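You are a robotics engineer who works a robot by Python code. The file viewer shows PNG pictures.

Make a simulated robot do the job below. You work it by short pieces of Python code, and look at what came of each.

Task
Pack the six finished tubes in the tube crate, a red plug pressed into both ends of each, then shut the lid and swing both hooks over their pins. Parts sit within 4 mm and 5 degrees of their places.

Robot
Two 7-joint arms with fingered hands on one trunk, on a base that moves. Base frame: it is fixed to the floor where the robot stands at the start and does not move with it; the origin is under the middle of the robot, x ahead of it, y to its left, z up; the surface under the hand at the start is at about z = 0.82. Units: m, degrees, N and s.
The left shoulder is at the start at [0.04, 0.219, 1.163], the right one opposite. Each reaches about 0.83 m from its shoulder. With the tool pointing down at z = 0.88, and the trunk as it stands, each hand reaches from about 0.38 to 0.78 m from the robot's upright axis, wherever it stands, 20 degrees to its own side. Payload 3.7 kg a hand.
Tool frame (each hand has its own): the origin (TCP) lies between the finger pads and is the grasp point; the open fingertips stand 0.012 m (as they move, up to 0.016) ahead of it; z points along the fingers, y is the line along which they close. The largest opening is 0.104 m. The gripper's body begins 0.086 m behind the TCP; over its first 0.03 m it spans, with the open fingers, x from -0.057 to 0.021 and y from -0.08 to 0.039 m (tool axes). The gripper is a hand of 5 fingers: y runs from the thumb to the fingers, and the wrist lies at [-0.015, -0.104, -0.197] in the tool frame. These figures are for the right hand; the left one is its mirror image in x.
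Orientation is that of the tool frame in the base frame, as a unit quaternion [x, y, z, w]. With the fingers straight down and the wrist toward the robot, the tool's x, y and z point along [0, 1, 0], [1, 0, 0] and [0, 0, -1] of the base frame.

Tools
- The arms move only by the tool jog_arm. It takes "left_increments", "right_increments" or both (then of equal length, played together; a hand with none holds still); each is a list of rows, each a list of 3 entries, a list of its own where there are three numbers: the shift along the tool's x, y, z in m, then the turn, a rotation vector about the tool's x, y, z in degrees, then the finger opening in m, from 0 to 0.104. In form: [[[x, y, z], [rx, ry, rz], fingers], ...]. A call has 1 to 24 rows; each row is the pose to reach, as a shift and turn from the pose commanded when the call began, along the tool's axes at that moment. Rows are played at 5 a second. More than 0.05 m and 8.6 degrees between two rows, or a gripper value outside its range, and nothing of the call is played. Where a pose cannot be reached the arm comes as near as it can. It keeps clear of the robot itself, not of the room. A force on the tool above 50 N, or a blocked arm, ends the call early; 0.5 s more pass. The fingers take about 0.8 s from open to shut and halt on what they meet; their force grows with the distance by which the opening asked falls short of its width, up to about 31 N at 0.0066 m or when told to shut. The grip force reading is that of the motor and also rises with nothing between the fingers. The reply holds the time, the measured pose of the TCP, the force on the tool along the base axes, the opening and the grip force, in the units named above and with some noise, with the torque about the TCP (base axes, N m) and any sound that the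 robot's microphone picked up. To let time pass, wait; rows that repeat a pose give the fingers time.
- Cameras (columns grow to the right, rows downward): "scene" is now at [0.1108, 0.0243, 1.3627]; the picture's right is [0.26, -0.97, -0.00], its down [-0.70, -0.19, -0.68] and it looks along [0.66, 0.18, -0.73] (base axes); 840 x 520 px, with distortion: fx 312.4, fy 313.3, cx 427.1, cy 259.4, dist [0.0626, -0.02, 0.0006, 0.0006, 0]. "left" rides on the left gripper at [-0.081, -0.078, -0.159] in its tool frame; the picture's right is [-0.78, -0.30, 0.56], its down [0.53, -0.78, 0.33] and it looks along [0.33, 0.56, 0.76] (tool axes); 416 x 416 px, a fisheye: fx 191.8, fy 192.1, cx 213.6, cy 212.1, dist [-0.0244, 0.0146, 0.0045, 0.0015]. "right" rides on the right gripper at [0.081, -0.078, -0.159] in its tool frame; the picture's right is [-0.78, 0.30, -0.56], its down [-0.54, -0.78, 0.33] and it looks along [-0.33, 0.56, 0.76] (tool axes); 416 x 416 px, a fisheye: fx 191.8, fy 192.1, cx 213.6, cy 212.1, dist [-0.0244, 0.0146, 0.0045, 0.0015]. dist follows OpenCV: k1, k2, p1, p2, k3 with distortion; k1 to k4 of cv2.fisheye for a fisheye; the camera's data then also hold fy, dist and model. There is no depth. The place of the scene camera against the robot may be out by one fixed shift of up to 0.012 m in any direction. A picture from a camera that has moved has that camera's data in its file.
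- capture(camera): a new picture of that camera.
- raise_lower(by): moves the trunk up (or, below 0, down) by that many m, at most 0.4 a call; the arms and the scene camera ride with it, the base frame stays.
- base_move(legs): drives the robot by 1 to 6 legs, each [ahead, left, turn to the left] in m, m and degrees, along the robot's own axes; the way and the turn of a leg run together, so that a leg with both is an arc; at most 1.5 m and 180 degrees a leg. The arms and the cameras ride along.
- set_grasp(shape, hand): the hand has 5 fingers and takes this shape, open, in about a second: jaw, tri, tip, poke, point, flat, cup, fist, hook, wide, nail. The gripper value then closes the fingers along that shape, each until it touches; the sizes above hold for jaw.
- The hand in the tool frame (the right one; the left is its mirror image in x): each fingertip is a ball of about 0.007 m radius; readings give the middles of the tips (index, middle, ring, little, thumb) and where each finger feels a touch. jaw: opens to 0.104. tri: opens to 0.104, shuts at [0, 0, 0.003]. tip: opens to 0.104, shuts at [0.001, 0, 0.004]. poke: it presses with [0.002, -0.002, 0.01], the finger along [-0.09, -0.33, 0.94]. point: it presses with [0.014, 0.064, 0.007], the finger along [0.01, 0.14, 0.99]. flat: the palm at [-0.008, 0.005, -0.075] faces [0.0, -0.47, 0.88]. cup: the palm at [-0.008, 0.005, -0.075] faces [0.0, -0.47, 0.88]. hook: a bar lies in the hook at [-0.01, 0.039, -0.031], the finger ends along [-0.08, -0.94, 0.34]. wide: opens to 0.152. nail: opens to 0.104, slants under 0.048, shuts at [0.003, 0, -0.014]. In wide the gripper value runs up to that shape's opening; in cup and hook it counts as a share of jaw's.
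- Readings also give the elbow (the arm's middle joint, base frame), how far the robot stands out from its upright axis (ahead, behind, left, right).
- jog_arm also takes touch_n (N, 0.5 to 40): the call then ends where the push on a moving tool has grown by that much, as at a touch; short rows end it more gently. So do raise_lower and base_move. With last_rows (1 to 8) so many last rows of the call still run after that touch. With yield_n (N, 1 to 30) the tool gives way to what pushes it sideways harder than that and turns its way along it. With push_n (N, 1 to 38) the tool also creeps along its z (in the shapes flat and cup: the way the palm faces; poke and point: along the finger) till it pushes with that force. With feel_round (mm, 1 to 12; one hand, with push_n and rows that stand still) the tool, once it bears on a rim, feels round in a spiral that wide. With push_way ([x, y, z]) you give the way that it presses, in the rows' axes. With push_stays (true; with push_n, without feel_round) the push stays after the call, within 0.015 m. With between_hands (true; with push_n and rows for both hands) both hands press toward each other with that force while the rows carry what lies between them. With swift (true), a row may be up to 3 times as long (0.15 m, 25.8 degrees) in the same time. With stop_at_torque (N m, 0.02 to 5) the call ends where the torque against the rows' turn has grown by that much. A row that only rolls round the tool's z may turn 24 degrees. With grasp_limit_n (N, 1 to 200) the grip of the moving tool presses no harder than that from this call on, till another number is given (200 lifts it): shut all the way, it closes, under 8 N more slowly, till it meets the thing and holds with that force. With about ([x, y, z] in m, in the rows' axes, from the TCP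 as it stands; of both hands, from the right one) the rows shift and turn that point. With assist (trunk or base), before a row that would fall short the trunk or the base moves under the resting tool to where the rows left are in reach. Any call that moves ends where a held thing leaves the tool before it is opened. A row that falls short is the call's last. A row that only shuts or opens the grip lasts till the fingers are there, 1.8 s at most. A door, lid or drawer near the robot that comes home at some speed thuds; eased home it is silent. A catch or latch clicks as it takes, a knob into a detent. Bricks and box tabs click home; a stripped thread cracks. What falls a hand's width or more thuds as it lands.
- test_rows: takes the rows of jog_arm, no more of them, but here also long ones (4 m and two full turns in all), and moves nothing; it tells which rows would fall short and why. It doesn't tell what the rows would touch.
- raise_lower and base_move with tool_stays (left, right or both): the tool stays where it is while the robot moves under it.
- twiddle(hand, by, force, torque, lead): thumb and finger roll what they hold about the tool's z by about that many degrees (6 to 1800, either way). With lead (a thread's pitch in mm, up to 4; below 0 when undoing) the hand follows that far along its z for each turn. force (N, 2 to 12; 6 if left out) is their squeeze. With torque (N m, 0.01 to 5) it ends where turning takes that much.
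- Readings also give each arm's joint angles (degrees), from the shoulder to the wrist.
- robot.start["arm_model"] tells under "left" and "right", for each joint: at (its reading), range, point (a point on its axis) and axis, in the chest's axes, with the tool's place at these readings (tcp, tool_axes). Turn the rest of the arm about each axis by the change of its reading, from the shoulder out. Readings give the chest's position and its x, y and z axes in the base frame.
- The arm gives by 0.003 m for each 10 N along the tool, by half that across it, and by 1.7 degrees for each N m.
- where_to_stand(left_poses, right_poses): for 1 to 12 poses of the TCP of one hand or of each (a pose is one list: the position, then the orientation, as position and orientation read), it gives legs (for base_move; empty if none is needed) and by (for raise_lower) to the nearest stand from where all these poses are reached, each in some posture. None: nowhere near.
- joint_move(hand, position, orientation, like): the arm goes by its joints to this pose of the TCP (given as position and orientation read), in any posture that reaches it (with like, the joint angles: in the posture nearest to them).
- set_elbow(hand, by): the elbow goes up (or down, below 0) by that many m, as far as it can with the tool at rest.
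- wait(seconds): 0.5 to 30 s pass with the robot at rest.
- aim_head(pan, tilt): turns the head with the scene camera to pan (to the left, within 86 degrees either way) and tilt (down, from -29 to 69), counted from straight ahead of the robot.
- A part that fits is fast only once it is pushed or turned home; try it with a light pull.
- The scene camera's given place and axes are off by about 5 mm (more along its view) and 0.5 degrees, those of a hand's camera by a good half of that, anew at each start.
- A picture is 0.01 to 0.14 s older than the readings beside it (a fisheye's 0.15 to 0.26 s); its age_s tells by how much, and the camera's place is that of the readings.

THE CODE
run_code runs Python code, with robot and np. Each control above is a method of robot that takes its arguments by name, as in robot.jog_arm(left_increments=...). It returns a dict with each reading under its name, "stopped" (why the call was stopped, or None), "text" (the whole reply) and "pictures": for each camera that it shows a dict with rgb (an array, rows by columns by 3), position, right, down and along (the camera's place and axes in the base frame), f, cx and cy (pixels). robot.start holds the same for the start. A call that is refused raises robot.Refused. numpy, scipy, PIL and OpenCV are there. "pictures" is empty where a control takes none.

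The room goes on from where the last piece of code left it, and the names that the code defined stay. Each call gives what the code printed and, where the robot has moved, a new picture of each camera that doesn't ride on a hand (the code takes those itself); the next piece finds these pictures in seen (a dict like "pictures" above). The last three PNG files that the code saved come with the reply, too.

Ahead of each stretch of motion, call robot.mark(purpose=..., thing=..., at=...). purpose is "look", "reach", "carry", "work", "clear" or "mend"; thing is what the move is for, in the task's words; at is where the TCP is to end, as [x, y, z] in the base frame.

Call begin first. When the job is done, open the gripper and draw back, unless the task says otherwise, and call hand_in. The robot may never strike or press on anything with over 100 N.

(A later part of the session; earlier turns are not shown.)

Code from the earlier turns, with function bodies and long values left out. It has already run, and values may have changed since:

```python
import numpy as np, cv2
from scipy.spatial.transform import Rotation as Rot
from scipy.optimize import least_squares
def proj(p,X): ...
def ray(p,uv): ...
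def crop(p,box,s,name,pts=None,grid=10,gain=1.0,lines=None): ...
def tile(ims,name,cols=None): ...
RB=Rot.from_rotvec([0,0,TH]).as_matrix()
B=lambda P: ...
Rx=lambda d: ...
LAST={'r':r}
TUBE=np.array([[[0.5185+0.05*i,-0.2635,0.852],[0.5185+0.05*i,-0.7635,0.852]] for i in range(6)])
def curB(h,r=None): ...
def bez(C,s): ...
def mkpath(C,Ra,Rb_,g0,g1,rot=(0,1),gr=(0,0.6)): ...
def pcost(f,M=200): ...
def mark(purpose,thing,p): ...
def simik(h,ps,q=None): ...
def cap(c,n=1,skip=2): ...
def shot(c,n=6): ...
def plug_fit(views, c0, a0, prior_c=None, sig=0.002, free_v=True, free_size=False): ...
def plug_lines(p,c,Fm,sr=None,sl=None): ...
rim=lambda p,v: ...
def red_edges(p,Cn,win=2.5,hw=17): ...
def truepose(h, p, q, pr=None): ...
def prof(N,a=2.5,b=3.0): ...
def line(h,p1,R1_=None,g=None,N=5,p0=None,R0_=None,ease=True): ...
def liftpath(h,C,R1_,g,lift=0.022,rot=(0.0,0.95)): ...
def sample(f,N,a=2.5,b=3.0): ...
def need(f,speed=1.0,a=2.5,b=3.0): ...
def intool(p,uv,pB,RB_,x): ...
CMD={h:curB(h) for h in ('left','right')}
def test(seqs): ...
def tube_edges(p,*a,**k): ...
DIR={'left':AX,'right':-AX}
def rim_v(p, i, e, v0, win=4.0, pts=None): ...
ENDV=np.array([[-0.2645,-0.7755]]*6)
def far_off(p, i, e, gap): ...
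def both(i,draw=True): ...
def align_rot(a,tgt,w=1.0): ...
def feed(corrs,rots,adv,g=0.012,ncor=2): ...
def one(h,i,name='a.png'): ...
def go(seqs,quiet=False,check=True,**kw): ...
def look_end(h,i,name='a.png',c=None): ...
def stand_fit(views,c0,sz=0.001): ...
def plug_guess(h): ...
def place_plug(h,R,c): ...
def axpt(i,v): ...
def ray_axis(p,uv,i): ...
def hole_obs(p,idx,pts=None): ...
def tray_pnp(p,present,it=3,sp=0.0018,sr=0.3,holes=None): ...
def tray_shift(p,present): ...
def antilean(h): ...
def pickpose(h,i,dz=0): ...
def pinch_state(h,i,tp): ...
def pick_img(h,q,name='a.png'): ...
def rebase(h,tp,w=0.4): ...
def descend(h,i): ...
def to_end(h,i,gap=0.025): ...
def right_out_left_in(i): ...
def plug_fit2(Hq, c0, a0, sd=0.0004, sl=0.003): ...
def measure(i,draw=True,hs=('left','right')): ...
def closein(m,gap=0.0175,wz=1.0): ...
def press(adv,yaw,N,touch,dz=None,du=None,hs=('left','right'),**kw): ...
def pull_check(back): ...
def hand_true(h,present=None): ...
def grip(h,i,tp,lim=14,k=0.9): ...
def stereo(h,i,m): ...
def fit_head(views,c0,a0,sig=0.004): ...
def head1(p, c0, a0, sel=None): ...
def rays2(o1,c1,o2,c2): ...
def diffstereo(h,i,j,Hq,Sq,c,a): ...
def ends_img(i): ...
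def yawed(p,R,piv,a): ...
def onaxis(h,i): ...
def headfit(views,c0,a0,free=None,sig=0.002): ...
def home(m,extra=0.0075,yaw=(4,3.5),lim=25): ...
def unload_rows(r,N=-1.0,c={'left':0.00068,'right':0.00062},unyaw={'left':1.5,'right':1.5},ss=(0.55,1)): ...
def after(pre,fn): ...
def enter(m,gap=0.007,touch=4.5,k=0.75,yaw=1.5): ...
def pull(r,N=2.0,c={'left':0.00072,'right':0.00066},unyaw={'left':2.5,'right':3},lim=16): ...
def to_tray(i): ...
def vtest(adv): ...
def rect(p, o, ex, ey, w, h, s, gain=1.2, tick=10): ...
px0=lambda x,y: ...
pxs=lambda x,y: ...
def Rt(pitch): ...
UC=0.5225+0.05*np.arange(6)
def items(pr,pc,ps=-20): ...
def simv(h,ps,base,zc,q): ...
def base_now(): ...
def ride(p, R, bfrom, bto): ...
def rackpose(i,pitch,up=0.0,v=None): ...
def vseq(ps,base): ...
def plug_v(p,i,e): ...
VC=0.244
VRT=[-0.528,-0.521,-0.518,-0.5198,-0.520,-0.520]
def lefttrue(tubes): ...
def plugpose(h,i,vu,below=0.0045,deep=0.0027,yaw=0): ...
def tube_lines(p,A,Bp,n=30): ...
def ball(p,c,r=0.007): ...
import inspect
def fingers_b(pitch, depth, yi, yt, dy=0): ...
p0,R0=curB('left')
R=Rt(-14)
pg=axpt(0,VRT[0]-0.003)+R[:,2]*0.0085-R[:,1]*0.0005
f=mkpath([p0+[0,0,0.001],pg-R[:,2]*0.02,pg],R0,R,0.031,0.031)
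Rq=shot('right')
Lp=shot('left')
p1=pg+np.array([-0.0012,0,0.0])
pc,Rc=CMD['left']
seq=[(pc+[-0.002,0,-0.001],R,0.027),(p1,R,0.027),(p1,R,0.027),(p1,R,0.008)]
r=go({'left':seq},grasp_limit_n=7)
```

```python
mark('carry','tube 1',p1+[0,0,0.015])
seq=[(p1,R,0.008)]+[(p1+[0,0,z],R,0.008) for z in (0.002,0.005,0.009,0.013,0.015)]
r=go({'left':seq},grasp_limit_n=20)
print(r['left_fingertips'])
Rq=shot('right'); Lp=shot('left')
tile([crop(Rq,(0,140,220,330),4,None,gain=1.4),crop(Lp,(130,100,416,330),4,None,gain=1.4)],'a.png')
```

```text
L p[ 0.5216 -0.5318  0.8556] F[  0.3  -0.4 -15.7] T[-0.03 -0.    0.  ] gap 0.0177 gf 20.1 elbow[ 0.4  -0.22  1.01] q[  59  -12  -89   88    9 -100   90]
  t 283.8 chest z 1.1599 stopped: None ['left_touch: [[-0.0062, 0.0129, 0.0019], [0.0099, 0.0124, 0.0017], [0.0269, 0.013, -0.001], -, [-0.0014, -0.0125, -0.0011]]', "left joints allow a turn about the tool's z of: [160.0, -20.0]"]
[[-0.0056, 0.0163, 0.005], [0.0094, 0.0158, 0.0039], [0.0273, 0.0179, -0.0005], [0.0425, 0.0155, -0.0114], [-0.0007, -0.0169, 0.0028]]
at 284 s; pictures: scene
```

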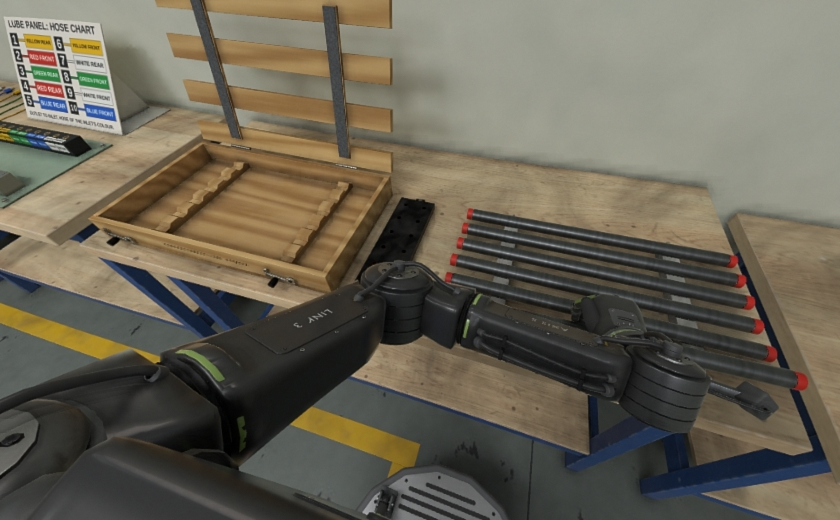

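```python
crop(Rq,(0,140,220,330),6,'r.png',gain=1.4);crop(Lp,(100,80,416,360),4,'l.png',gain=1.4)
S=shot('scene'); crop(S,(400,190,840,450),4,'s.png',gain=1.3,grid=20)
```

```text
at 284 s; pictures: r.png, l.png, s.png
```

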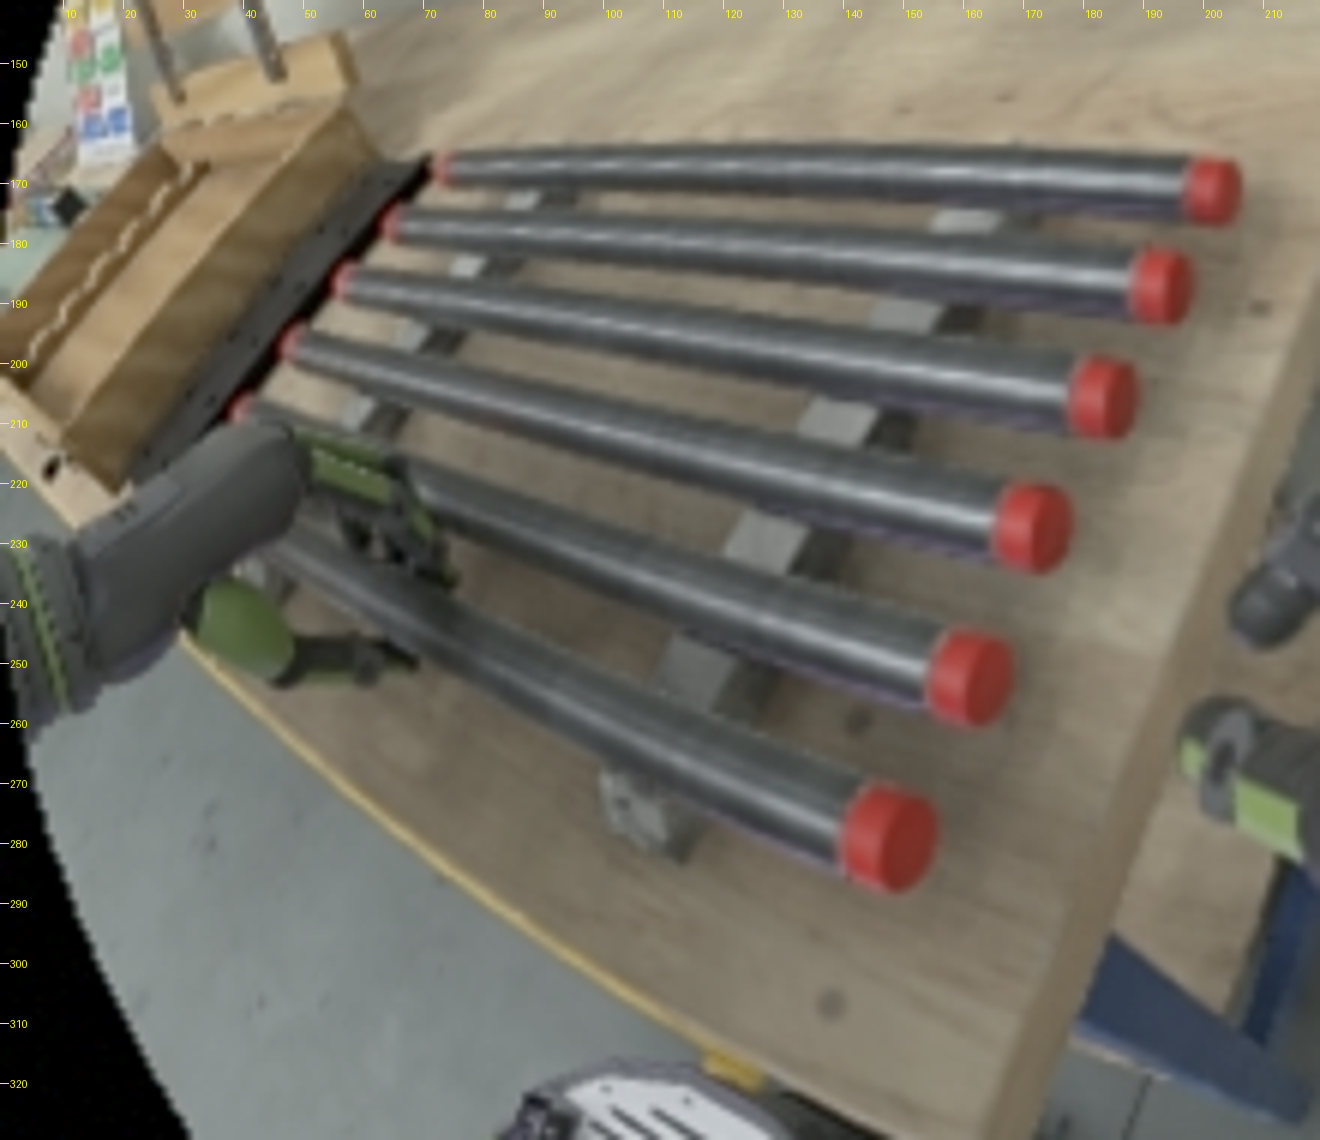

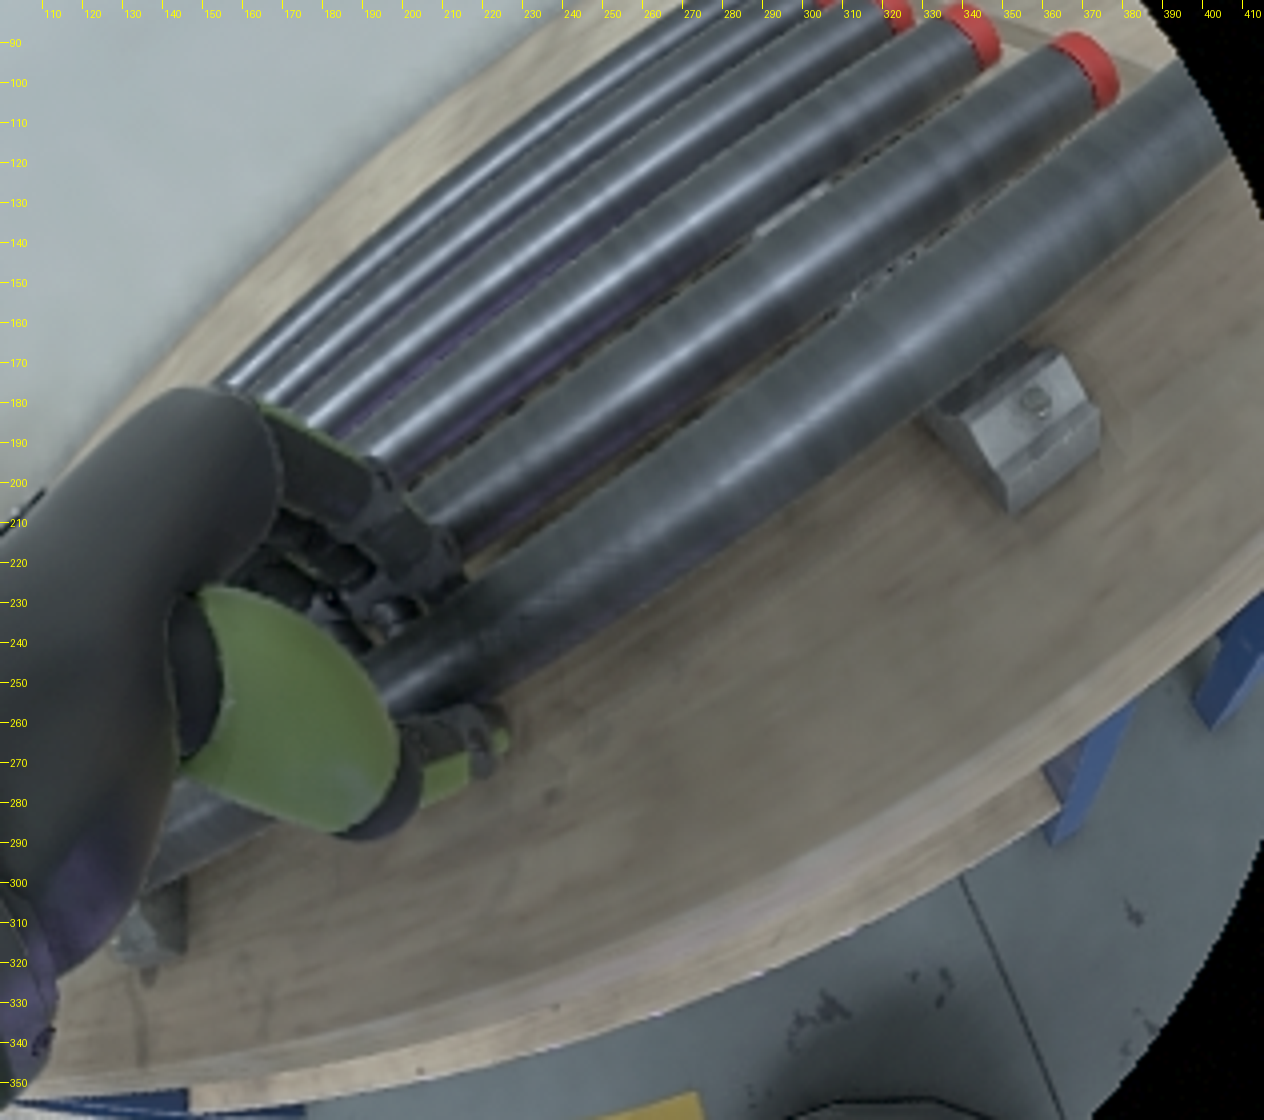

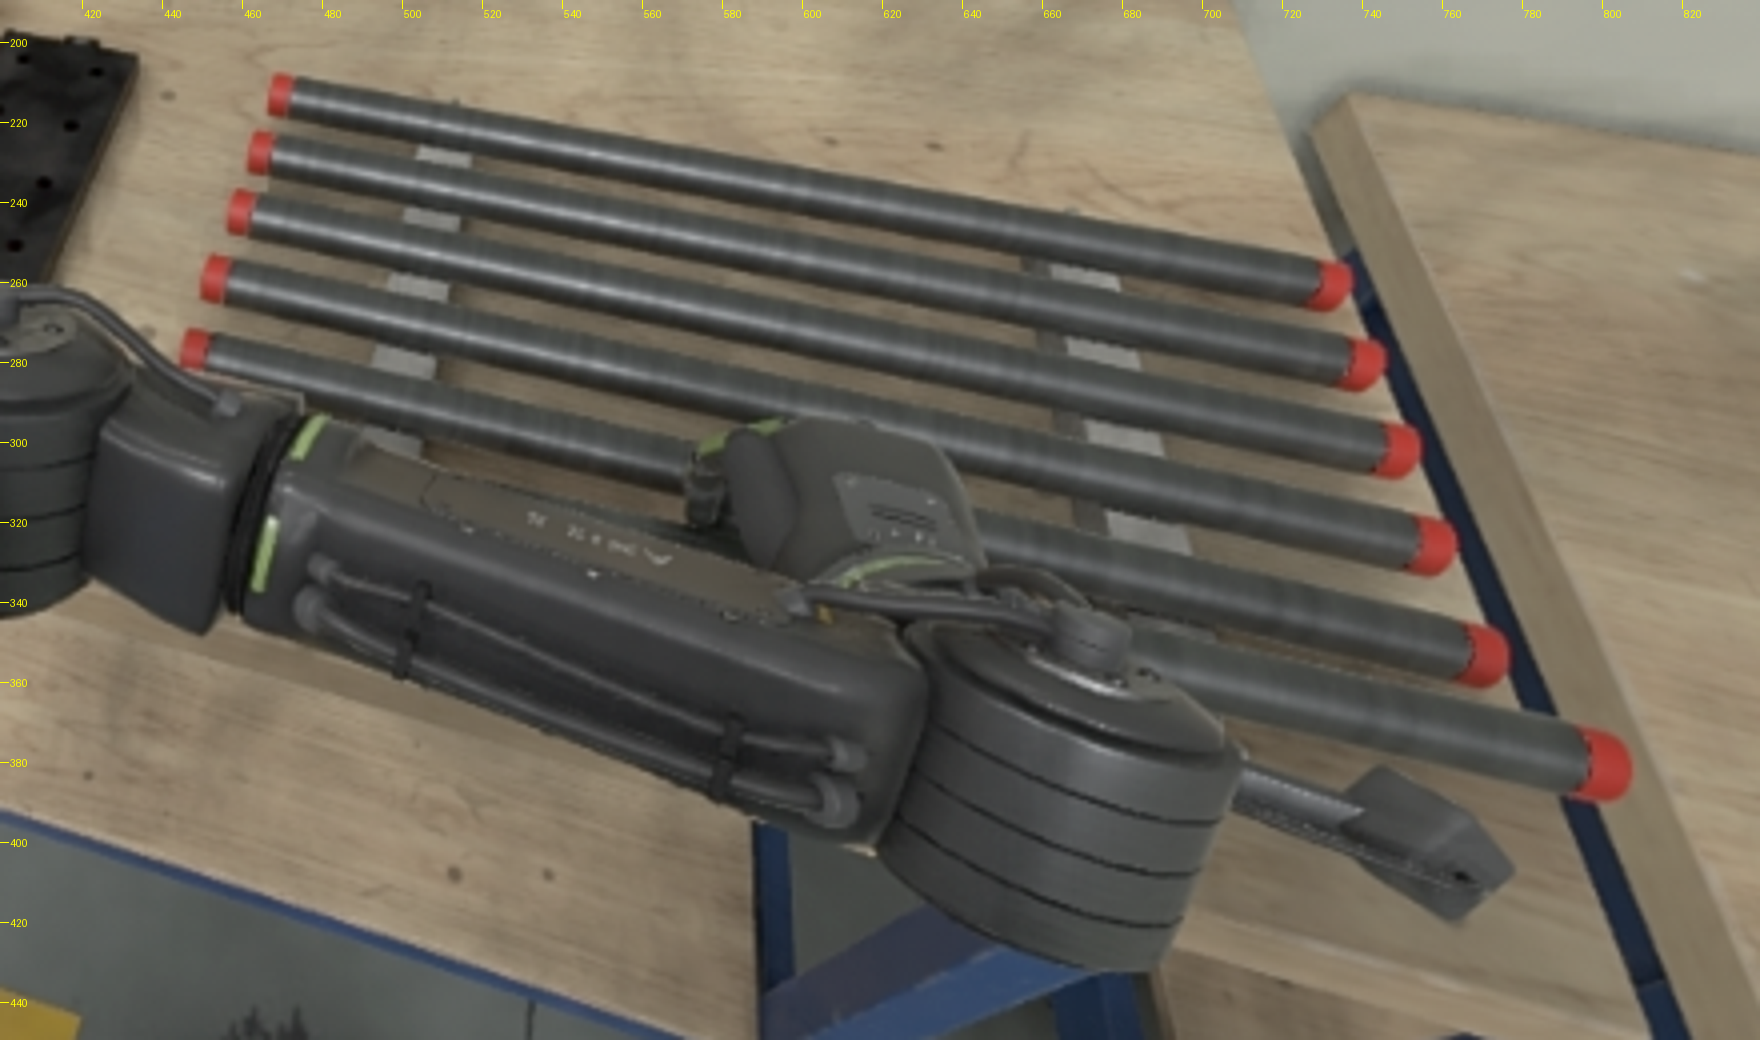

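```python
def plug3(ps,c,h):
    # head underside centre from two views (bench)
    cs=[head1(p,c,DIR[h])[0] for p in ps]; cs=[head1(p,cc,DIR[h])[0] for p,cc in zip(ps,cs)]
    return rays2(RB.T@ps[0]['position'],cs[0],RB.T@ps[1]['position'],cs[1])
for i in range(6):
    c=axpt(i,ENDV[i,1]+0.004)+([0,0,0.012] if i==0 else 0)
    print(i,plug3([Rq,S],c,'right'))
```

```text
0 (array([ 0.5183, -0.785 ,  0.8682]), np.float64(0.006412594805770446))
1 (array([ 0.5708, -0.7755,  0.8501]), np.float64(0.0031023179766354425))
2 (array([ 0.6206, -0.7726,  0.8503]), np.float64(0.00299445871048691))
3 (array([ 0.6702, -0.7742,  0.8496]), np.float64(0.0032558459039626294))
4 (array([ 0.7199, -0.774 ,  0.8494]), np.float64(0.00349911757927338))
5 (array([ 0.7708, -0.7738,  0.8498]), np.float64(0.0025431794474837133))
at 284 s; pictures: none, as the robot has not moved
```

```python
print(curB('left')[1], CMD['left'])
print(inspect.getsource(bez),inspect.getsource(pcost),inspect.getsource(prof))
HOLD=np.array([0.003,0,-0.005])
def tcp_for(c,R): return np.array(c)-R@HOLD
def carrypath(p0,R0,p1,R1,ub,zc=0.935,rot=(0.1,0.9),g=0.008):
    C=[p0,[p0[0],p0[1],zc+0.02],[p0[0]+0.02,p0[1]+0.02,zc+0.01],[ub,-0.30,zc],[ub,0.02,zc],[p1[0]+0.01,p1[1]-0.01,zc+0.005],[p1[0],p1[1],zc+0.005],p1]
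    return mkpath([np.array(c,float) for c in C],R0,R1,g,g,rot=rot)
p0,R0=CMD['left']; R1=Rx(1.2)@Rt(21); print(R1)
p1=tcp_for([UC[0]+0.001,VC,0.915],R1)
f=carrypath(p0,R0,p1,R1,0.72); print(need(f),need(f,a=2,b=2.5))
ps=sample(f,24,a=2,b=2.5)
P=np.array([p[0] for p in ps]); print(np.c_[P,np.r_[np.linalg.norm(P[0]-p0),np.linalg.norm(np.diff(P,axis=0),axis=1)]].round(3))
print(simik('left',ps).round(2))
```

```text
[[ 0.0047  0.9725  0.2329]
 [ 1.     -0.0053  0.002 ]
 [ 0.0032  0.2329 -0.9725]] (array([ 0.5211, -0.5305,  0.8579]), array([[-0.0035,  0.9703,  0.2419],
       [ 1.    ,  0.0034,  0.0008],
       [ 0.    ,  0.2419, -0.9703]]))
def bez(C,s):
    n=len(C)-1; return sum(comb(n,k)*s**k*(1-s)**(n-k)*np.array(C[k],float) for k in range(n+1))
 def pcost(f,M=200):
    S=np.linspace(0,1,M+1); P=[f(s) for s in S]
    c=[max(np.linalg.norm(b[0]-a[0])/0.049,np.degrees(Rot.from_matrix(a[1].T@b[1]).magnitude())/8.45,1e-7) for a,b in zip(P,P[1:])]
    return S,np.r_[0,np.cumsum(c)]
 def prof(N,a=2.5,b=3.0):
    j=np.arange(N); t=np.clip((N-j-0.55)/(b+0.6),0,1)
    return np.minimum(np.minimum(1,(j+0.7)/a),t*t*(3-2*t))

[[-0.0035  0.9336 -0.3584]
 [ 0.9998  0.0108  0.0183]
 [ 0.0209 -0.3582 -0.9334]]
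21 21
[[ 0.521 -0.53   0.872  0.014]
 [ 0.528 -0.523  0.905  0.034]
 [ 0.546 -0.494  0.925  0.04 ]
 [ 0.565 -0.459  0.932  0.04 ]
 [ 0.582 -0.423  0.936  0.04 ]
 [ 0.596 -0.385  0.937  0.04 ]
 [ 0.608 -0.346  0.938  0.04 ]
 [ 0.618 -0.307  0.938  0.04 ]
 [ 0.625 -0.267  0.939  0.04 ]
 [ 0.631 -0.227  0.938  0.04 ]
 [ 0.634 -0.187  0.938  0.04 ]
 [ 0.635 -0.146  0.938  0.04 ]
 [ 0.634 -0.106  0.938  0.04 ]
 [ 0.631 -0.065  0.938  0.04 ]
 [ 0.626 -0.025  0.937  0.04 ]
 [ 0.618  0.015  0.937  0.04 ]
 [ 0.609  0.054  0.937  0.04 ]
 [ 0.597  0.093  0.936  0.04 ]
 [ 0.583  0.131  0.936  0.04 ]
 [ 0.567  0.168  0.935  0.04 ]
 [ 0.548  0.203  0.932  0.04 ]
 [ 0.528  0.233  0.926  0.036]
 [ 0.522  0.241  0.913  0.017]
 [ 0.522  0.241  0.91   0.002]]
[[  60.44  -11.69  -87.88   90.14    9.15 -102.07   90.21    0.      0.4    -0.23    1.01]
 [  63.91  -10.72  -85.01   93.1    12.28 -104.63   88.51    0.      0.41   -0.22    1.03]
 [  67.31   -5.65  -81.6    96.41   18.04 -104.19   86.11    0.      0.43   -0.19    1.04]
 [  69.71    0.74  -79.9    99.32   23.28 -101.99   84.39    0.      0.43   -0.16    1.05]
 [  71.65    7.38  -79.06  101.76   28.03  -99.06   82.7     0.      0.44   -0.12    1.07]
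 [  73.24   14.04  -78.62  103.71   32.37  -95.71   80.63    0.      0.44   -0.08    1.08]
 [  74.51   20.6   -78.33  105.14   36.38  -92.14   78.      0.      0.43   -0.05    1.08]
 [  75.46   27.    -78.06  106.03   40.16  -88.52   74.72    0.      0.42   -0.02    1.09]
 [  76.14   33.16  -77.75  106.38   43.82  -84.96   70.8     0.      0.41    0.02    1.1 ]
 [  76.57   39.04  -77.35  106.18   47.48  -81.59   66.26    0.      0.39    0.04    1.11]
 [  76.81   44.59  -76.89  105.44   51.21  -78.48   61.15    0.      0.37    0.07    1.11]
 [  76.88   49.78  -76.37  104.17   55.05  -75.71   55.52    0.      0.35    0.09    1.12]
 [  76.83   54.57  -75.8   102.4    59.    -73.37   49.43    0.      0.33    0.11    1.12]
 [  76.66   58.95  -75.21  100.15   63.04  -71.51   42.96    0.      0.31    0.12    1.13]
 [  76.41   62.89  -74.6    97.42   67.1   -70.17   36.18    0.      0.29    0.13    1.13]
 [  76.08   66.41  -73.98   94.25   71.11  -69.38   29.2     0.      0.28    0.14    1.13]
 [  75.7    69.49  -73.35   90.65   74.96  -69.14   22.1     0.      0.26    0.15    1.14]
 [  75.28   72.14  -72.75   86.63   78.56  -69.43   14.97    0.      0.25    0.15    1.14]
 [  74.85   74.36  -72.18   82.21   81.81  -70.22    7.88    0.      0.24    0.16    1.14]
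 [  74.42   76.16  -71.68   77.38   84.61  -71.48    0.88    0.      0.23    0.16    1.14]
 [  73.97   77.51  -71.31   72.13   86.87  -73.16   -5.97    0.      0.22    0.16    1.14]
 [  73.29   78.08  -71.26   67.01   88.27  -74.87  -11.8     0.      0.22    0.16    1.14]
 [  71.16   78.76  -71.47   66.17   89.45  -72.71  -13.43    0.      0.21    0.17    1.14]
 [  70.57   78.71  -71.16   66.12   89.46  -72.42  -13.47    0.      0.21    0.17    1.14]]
at 284 s; pictures: none, as the robot has not moved
```

```python
pm,Rm=curB('left')
A=np.array([0.5207,-0.54,0.861]); Bq=np.array([0.5183,-0.785,0.869])
crop(Lp,(180,80,416,290),6,'l.png',gain=1.5,lines=tube_lines(Lp,A,Bq)+tube_lines(Lp,TUBE[1,0],TUBE[1,1]))
```

```text
at 284 s; pictures: l.png
```

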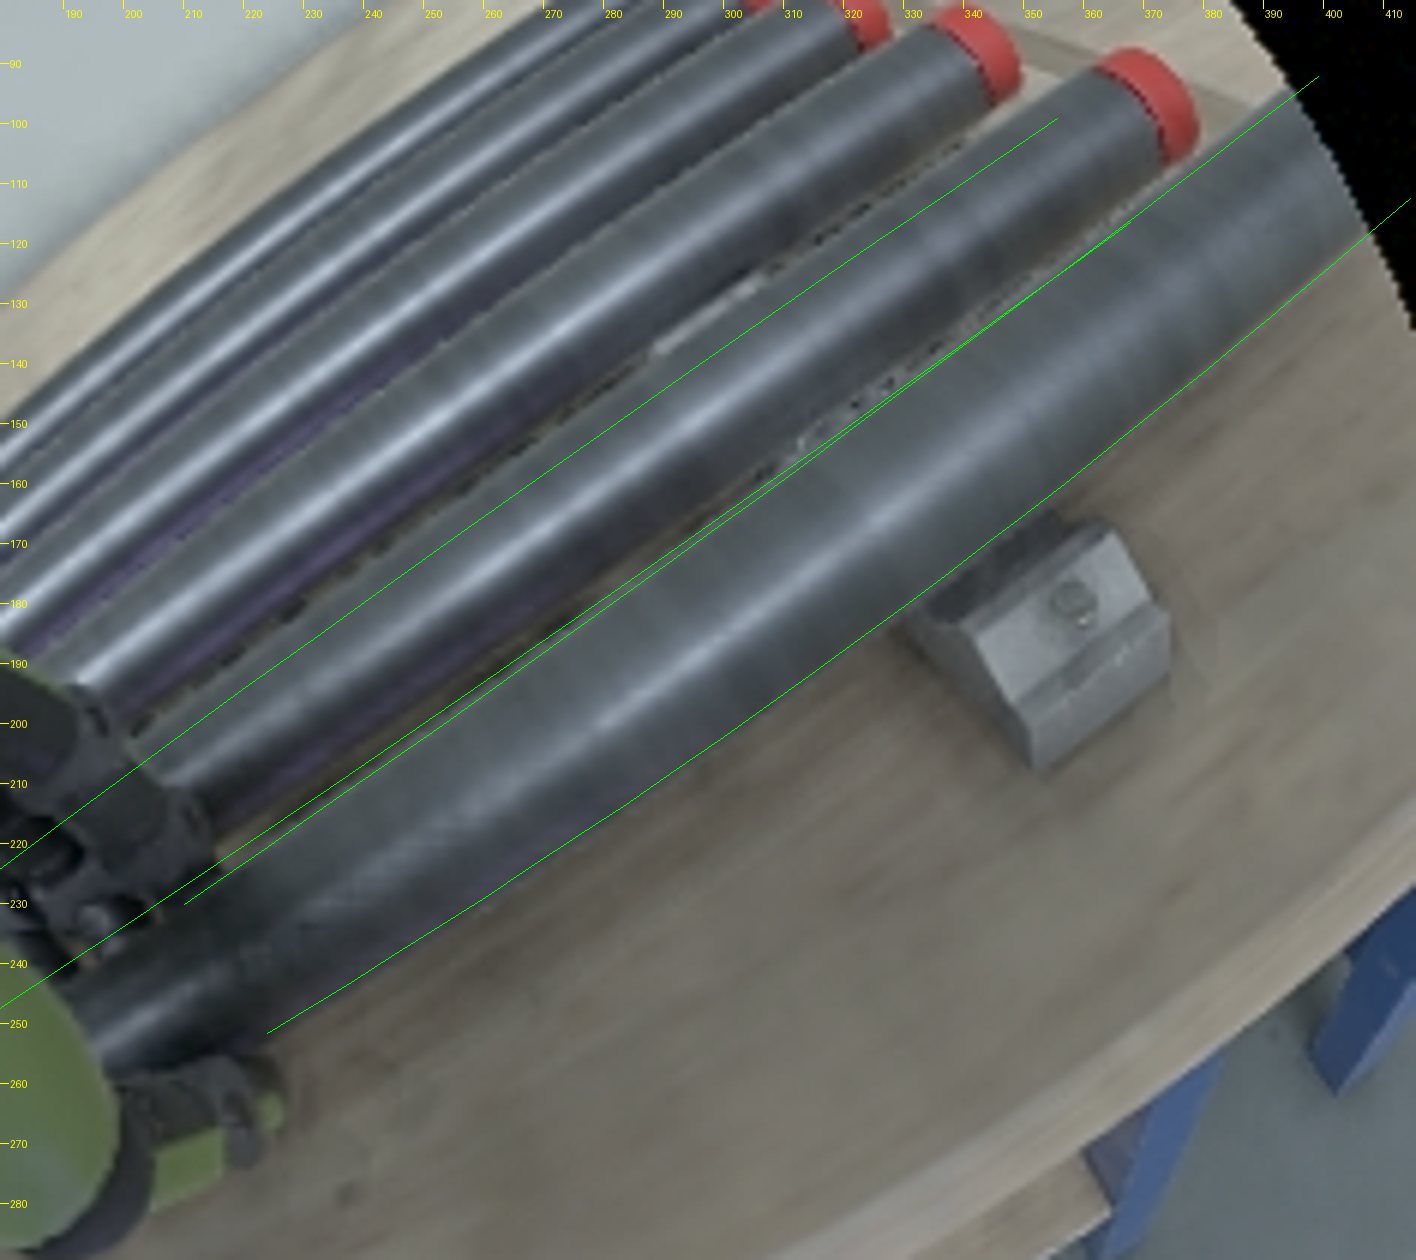

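```python
def tilt(R,deg): # turn about the closing axis so that the left end rises by deg
    return R@Rot.from_rotvec([0,np.radians(deg),0]).as_matrix()
R1=tilt(Rt(21),1.3); print(R1[:,0])
HOLD=np.array([0.003,0,-0.0058])
p1=tcp_for([UC[0]+0.001,VC,0.915],R1)
f=carrypath(p0,R0,p1,R1,0.72)
ps=sample(f,24,a=3,b=3)
mark('carry','tube 1',p1)
r=go({'left':ps},grasp_limit_n=200)
print(r['left_fingertips'])
S=shot('scene'); Lp=shot('left')
crop(S,(60,100,420,320),5,'s.png',gain=1.3,grid=20); crop(Lp,(0,0,416,416),3,'l.png',gain=1.3,grid=20)
```

```text
[0.0046 0.9998 0.0212]
  L p[0.5259 0.2431 0.9108] F[ -0.2  -0.5 -17.3] T[-0.23  0.09 -0.02] gap 0.0103 gf 11.6 elbow[0.21 0.17 1.14] q[ 70  78 -68  67  88 -74 -13]
  t 289.7 chest z 1.158 stopped: None ['left_touch: [[-0.0077, 0.0157, -0.0068], [0.0098, 0.0078, -0.002], [0.0266, 0.0082, -0.004], [0.0437, 0.0093, -0.0127], [-0.0031, -0.0082, -0.0068]]', "left joints allow a turn about the tool's z of: [40.0, -140.0]"]
[[-0.0056, 0.0139, 0.0041], [0.011, 0.0102, 0.0039], [0.0268, 0.01, 0.0013], [0.0441, 0.0131, -0.011], [-0.0051, -0.0088, 0.0022]]
at 290 s; pictures: scene, s.png, l.png
```

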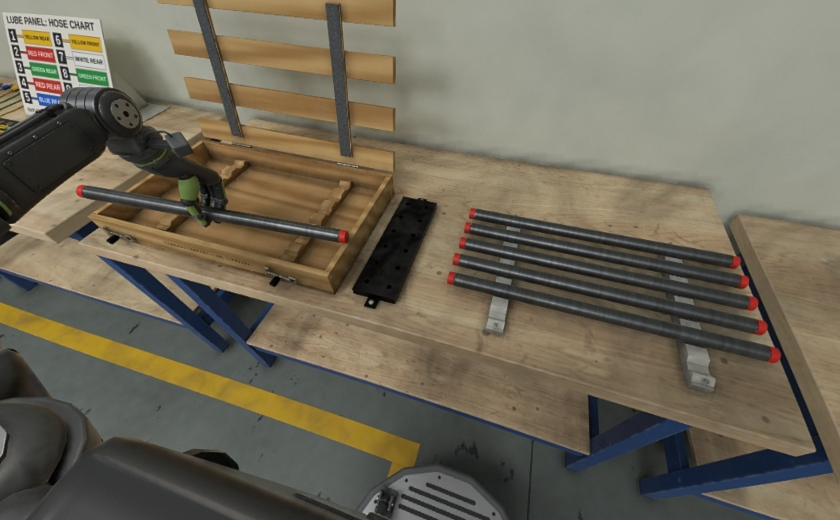

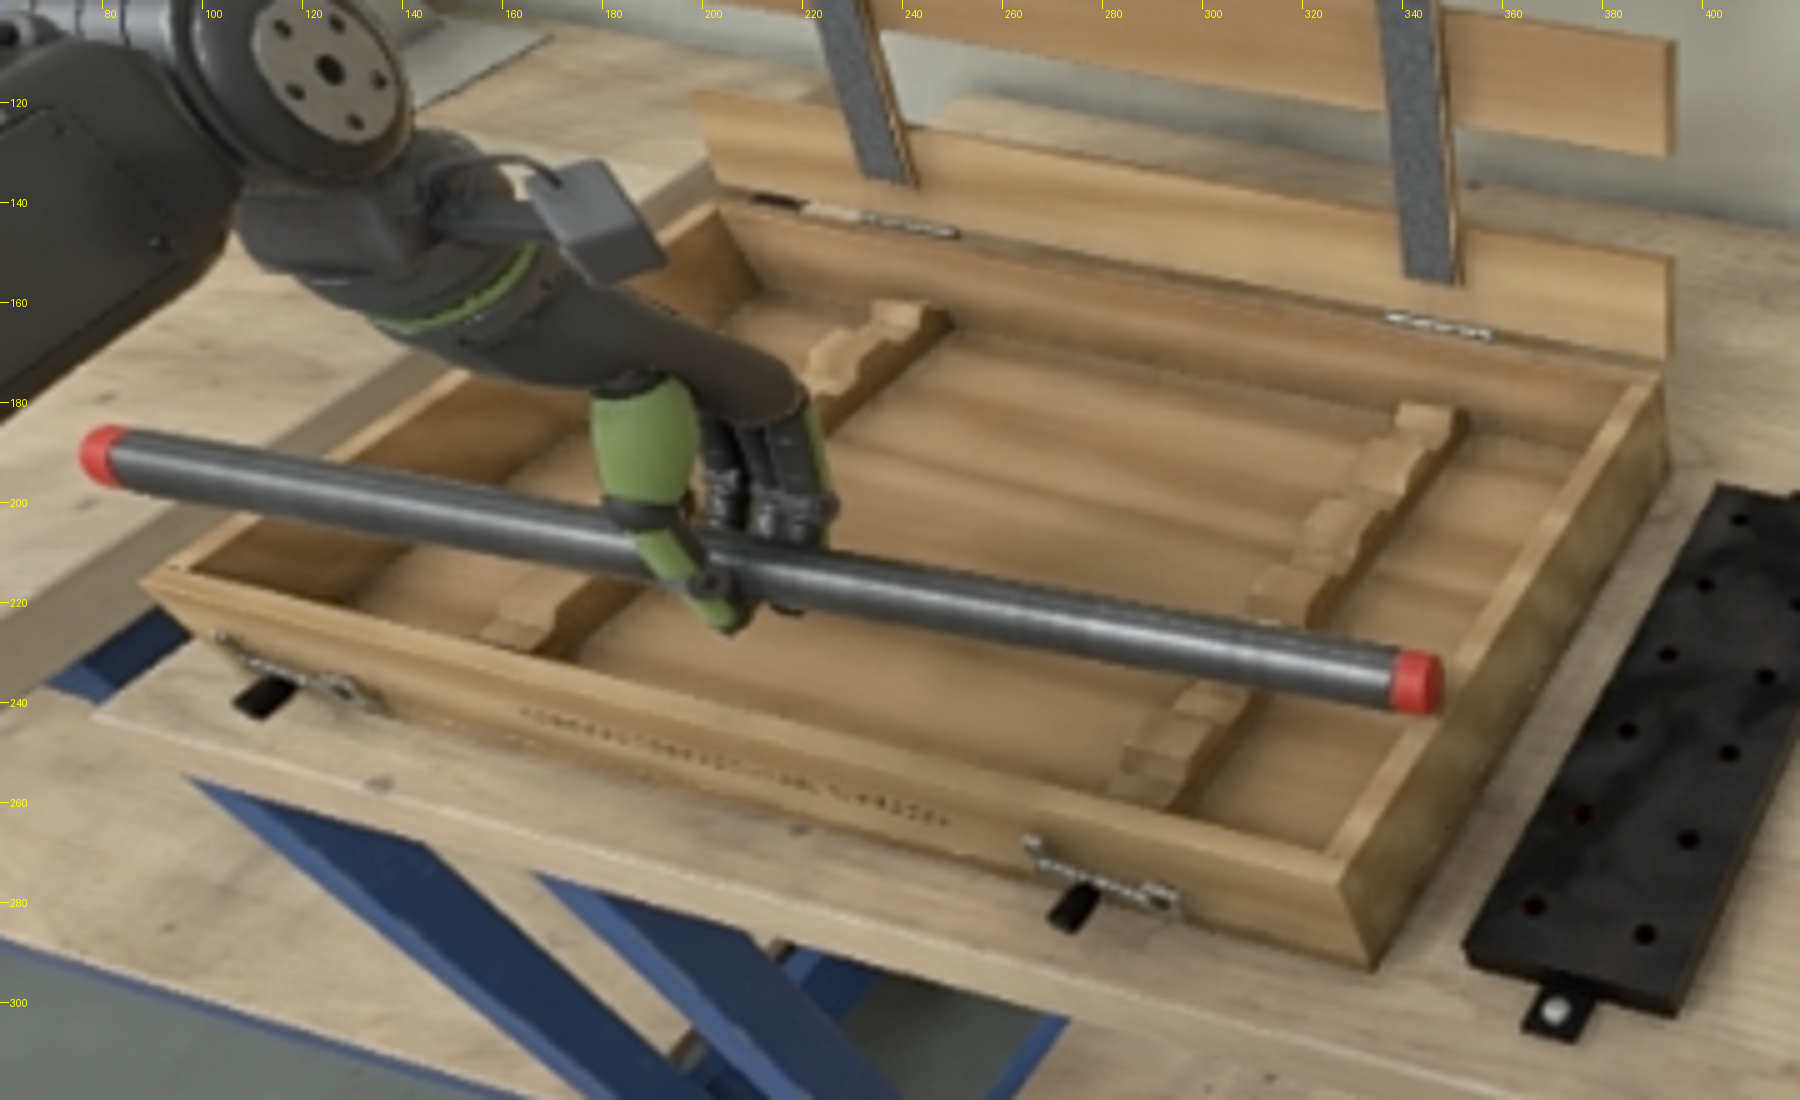

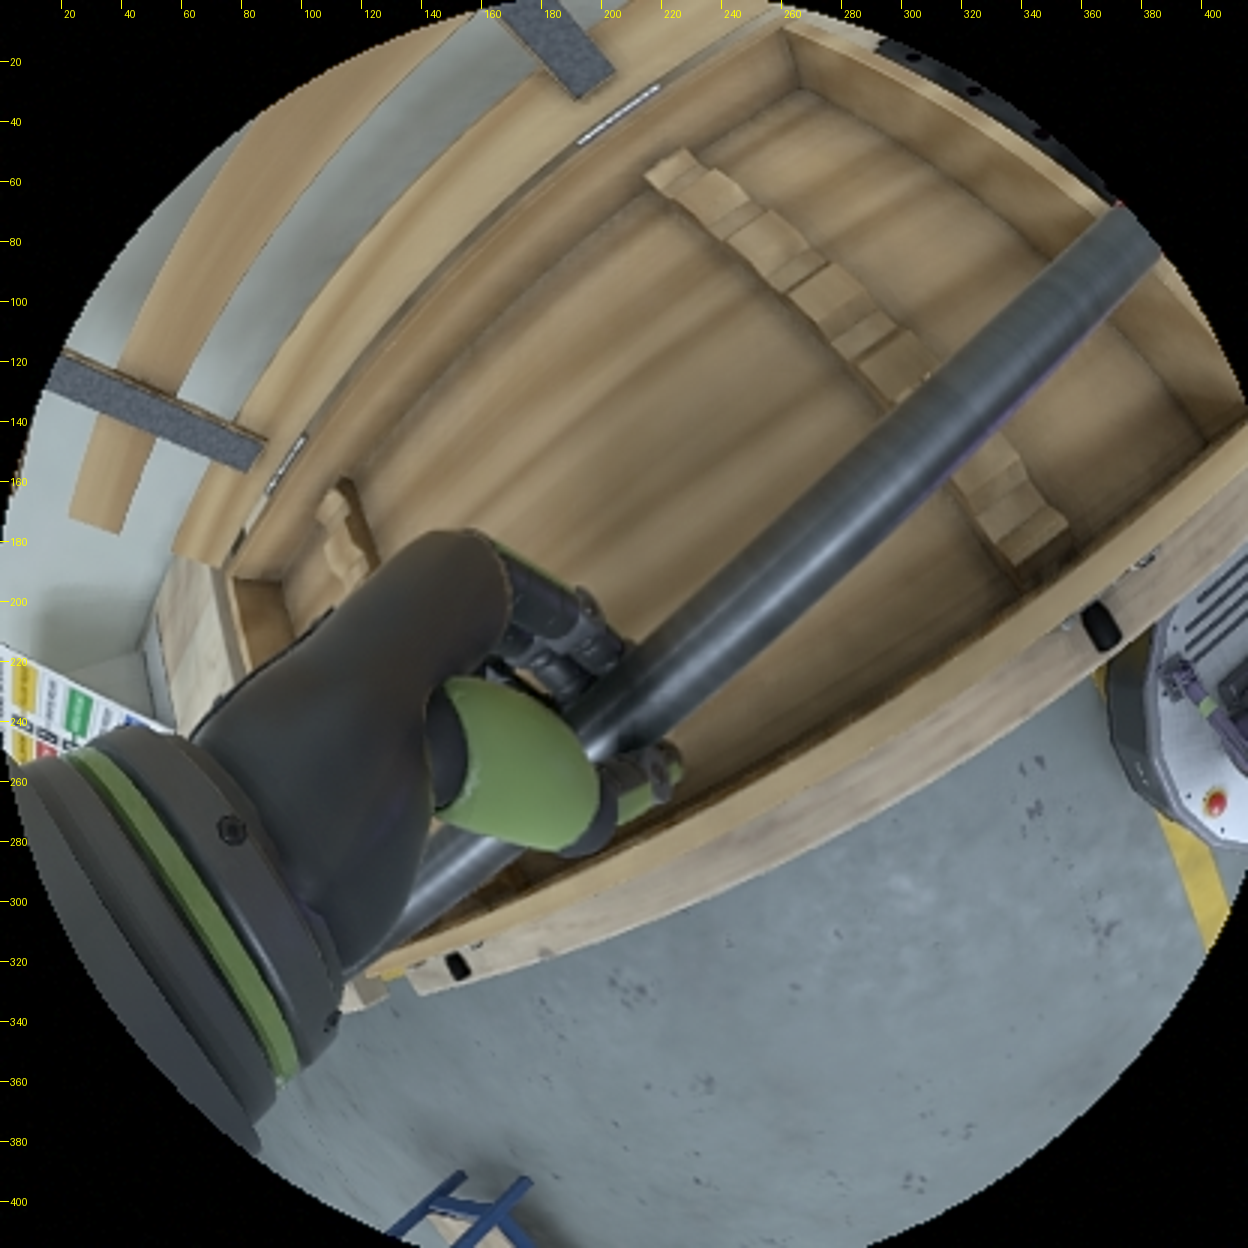

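```python
def redblob(p,uv,r=9):
    x0,y0=int(uv[0])-r,int(uv[1])-r; a=p['rgb'][y0:y0+2*r+1,x0:x0+2*r+1].astype(float)
    w=np.clip((a[...,0]-1.35*a[...,1]-15)/40,0,1); yy,xx=np.mgrid[:w.shape[0],:w.shape[1]]
    return np.array([x0+(w*xx).sum()/w.sum(),y0+(w*yy).sum()/w.sum()]),w.sum()
def bray(p,uv): return RB.T@p['position'],RB.T@ray(p,uv)
LT=0.5117
def heldfit(S,cL,cR,hold,Lp=None):
    # cL,cR first guesses of the tube's ends; hold: a point of the axis (bench)
    o=RB.T@S['position']
    for k in range(2):
        ax=(cL-cR)/np.linalg.norm(cL-cR)
        a,n1=head1(S,cL,DIR['left'][1]*ax*np.sign(1)); b,n2=head1(S,cR,DIR['right'][1]*ax)
        dl=(a-o)/np.linalg.norm(a-o); dr=(b-o)/np.linalg.norm(b-o)
        def res(t):
            A=o+dl*t[0]; Bq=o+dr*t[1]; ax=(A-Bq)/np.linalg.norm(A-Bq); w=hold-A; w=w-ax*(w@ax)
            return np.r_[(np.linalg.norm(A-Bq)-LT)/0.001,w/0.002]
        s=least_squares(res,[np.linalg.norm(a-o),np.linalg.norm(b-o)],x_scale=0.001); cL=o+dl*s.x[0]; cR=o+dr*s.x[1]
    return cL,cR,s.fun.round(1),n1,n2
print(DIR)
pm,Rm=curB('left'); hold=pm+Rm@[0,0.0005,-0.0145]; print(pm,Rm,hold)
for uv in [(80,190.5),(343,236)]:
    c,n=redblob(S,uv); o,d=bray(S,c); print(c,n,[ (o+d*(z-o[2])/d[2]).round(4) for z in (0.915,0.925,0.935)])
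o,d=bray(S,redblob(S,(80,190.5))[0]); cL=o+d*(0.925-o[2])/d[2]-[0,0.005,0]
o,d=bray(S,redblob(S,(343,236))[0]); cR=o+d*(0.925-o[2])/d[2]+[0,0.005,0]
print(heldfit(S,cL,cR,hold))
```

```text
{'left': array([ 0.0035, -1.    ,  0.    ]), 'right': array([-0.0035,  1.    , -0.    ])}
[0.5259 0.2431 0.9108] [[ 0.0092  0.9306 -0.3659]
 [ 0.9997  0.0004  0.0261]
 [ 0.0244 -0.366  -0.9303]] [0.5317 0.2428 0.9241]
[ 79.4965 190.3118] 68.53999999999999 [array([0.5194, 0.5635, 0.915 ]), array([0.5121, 0.543 , 0.925 ]), array([0.5048, 0.5226, 0.935 ])]
[342.8529 236.096 ] 108.1925 [array([ 0.5602, -0.0418,  0.915 ]), array([ 0.552 , -0.0484,  0.925 ]), array([ 0.5437, -0.055 ,  0.935 ])]
(array([0.4977, 0.4775, 0.9467]), array([ 0.5727, -0.0265,  0.9   ]), array([ 0. , -0.5, -0. , -0.4]), 47, 61)
at 290 s; pictures: none, as the robot has not moved
```

```python
def sil(p,A,Bp,ts,win=3):
    e=tube_edges(p,B(A),B(Bp),ts,win=win)
    return e
def plane_of(p,uvs):
    D=np.array([RB.T@ray(p,u) for u in uvs]); n=np.linalg.svd(D)[2][-1]; return n*np.sign(n[0])
o2=RB.T@Lp['position']; o1=RB.T@S['position']
n2=plane_of(Lp,[(380,77),(330,120),(262,181),(215,229)])
n1=plane_of(S,[redblob(S,(80,190.5))[0],redblob(S,(343,236))[0]])
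ax=np.cross(n1,n2); ax/=np.linalg.norm(ax)*np.sign(ax[1])
X=np.linalg.solve(np.array([n1,n2,[0,1,0]]),[n1@o1,n2@o2,0.243]); print(X,ax)
for uv in [(80,190.5),(343,236)]:
    o,d=bray(S,redblob(S,uv)[0]); print(rays2(X,X+ax,o,o+d))
A=X+ax*0.25; Bq=X-ax*0.26
crop(Lp,(110,50,416,330),5,'l.png',gain=1.4,lines=tube_lines(Lp,A,Bq))
```

```text
[0.5388 0.243  0.9175] [-0.1366  0.9873  0.0809]
(array([0.5014, 0.5131, 0.9396]), np.float64(2.2887833992611187e-16))
(array([ 0.5764, -0.0288,  0.8952]), np.float64(4.1540741810552243e-16))
at 290 s; pictures: l.png
```

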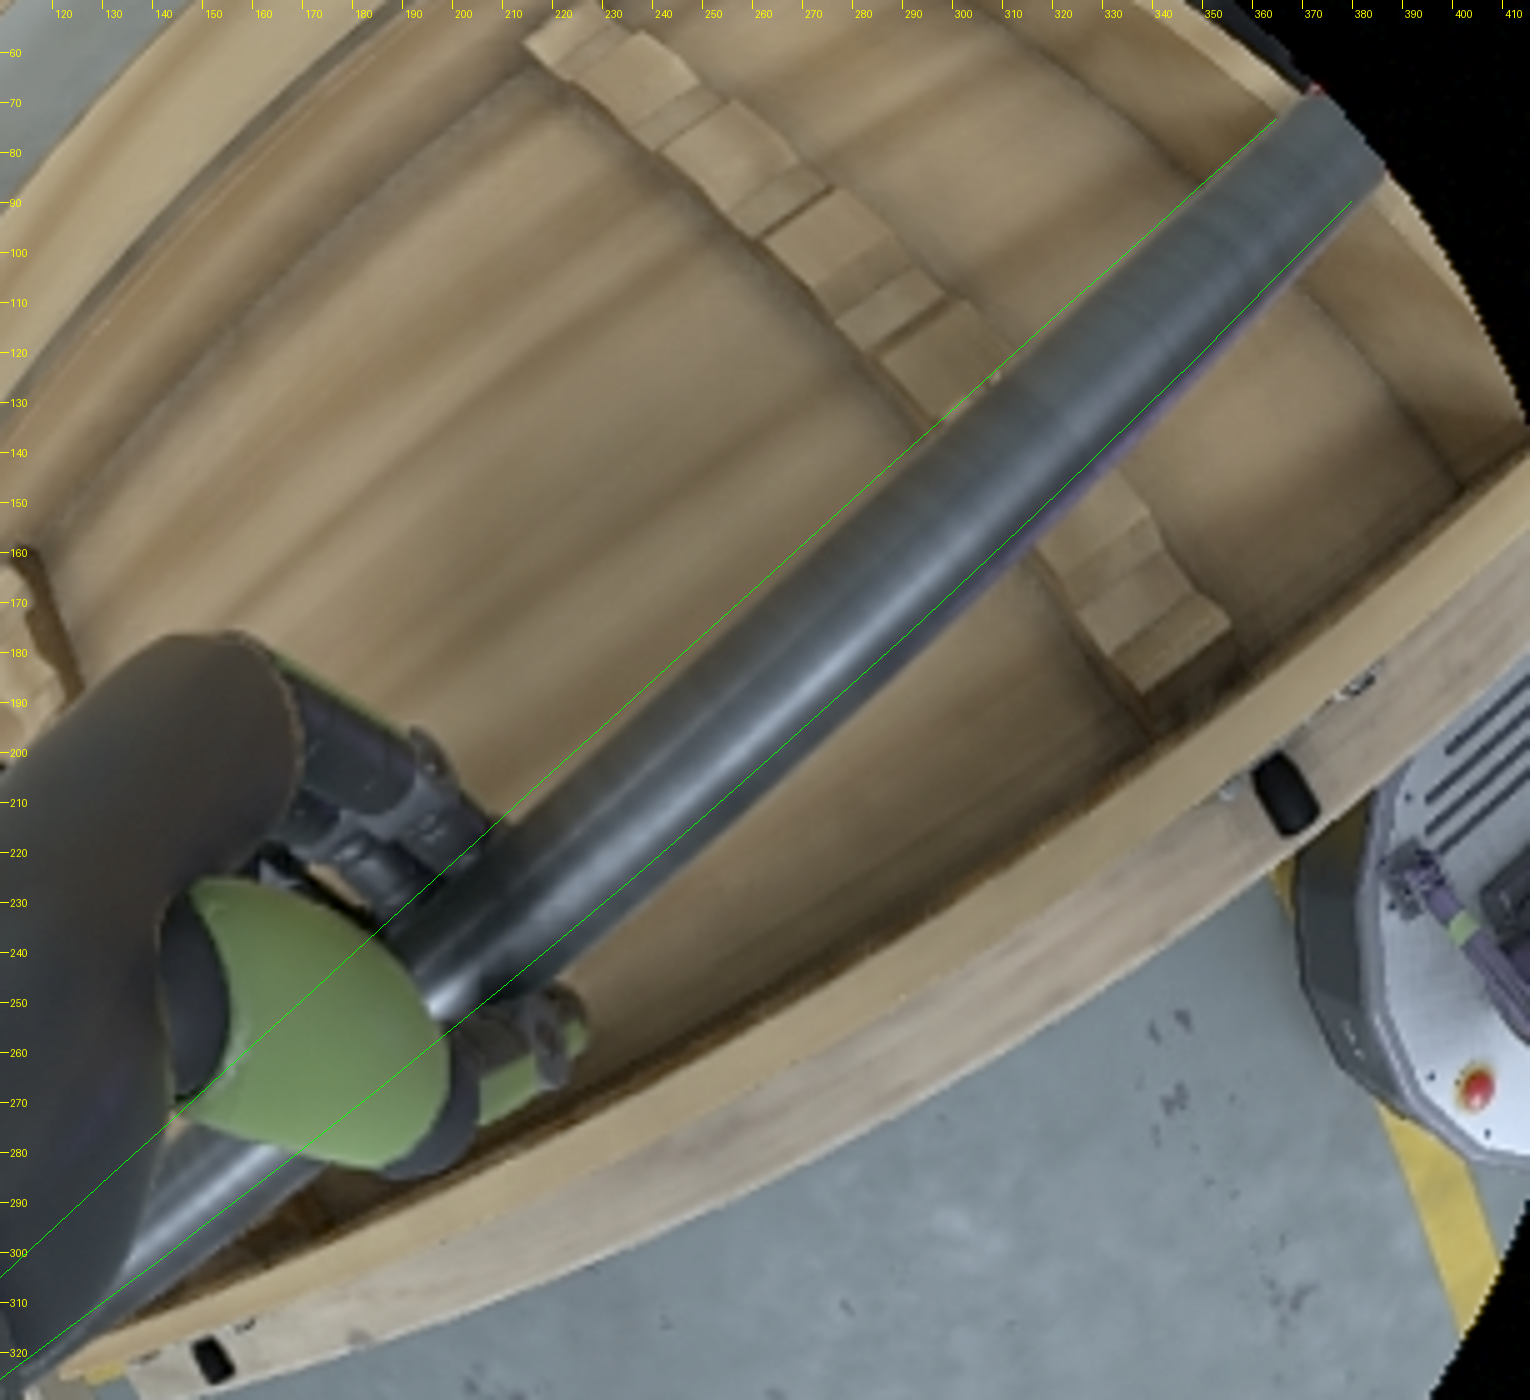

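```python
def seg(p,a,b,n=25): return proj(p,B(np.array([np.array(a)+(np.array(b)-np.array(a))*t for t in np.linspace(0,1,n)])))
CR=dict(u0=0.493,u1=0.805,v0=-0.029,v1=0.516,zr=0.8845,zf=0.836,w=0.012)
def crate_segs():
    c=CR; out=[]
    for w in (0,c['w']):
        P=[(c['u0']-w,c['v0']-w,c['zr']),(c['u1']+w,c['v0']-w,c['zr']),(c['u1']+w,c['v1']+w,c['zr']),(c['u0']-w,c['v1']+w,c['zr'])]
        out+=[(P[k],P[(k+1)%4]) for k in range(4)]
    return out
def crate_lines(p):
    L=[seg(p,a,b) for a,b in crate_segs()]
    for v in (0.0675,0.0975,0.39,0.42):
        P=[]
        for u in UC: P+=[(u-0.014,v,0.857),(u-0.0065,v,0.849),(u+0.0065,v,0.849),(u+0.014,v,0.857)]
        L.append(proj(p,B(np.array(P))))
    return L
crop(S,(60,120,420,310),5,'s.png',gain=1.3,grid=20,lines=crate_lines(S)); crop(Lp,(50,0,416,340),4,'l.png',gain=1.3,grid=20,lines=crate_lines(Lp))
print(Lp.get('age_s'),S.get('age_s'))
```

```text
0.202 0.051
at 290 s; pictures: s.png, l.png
```

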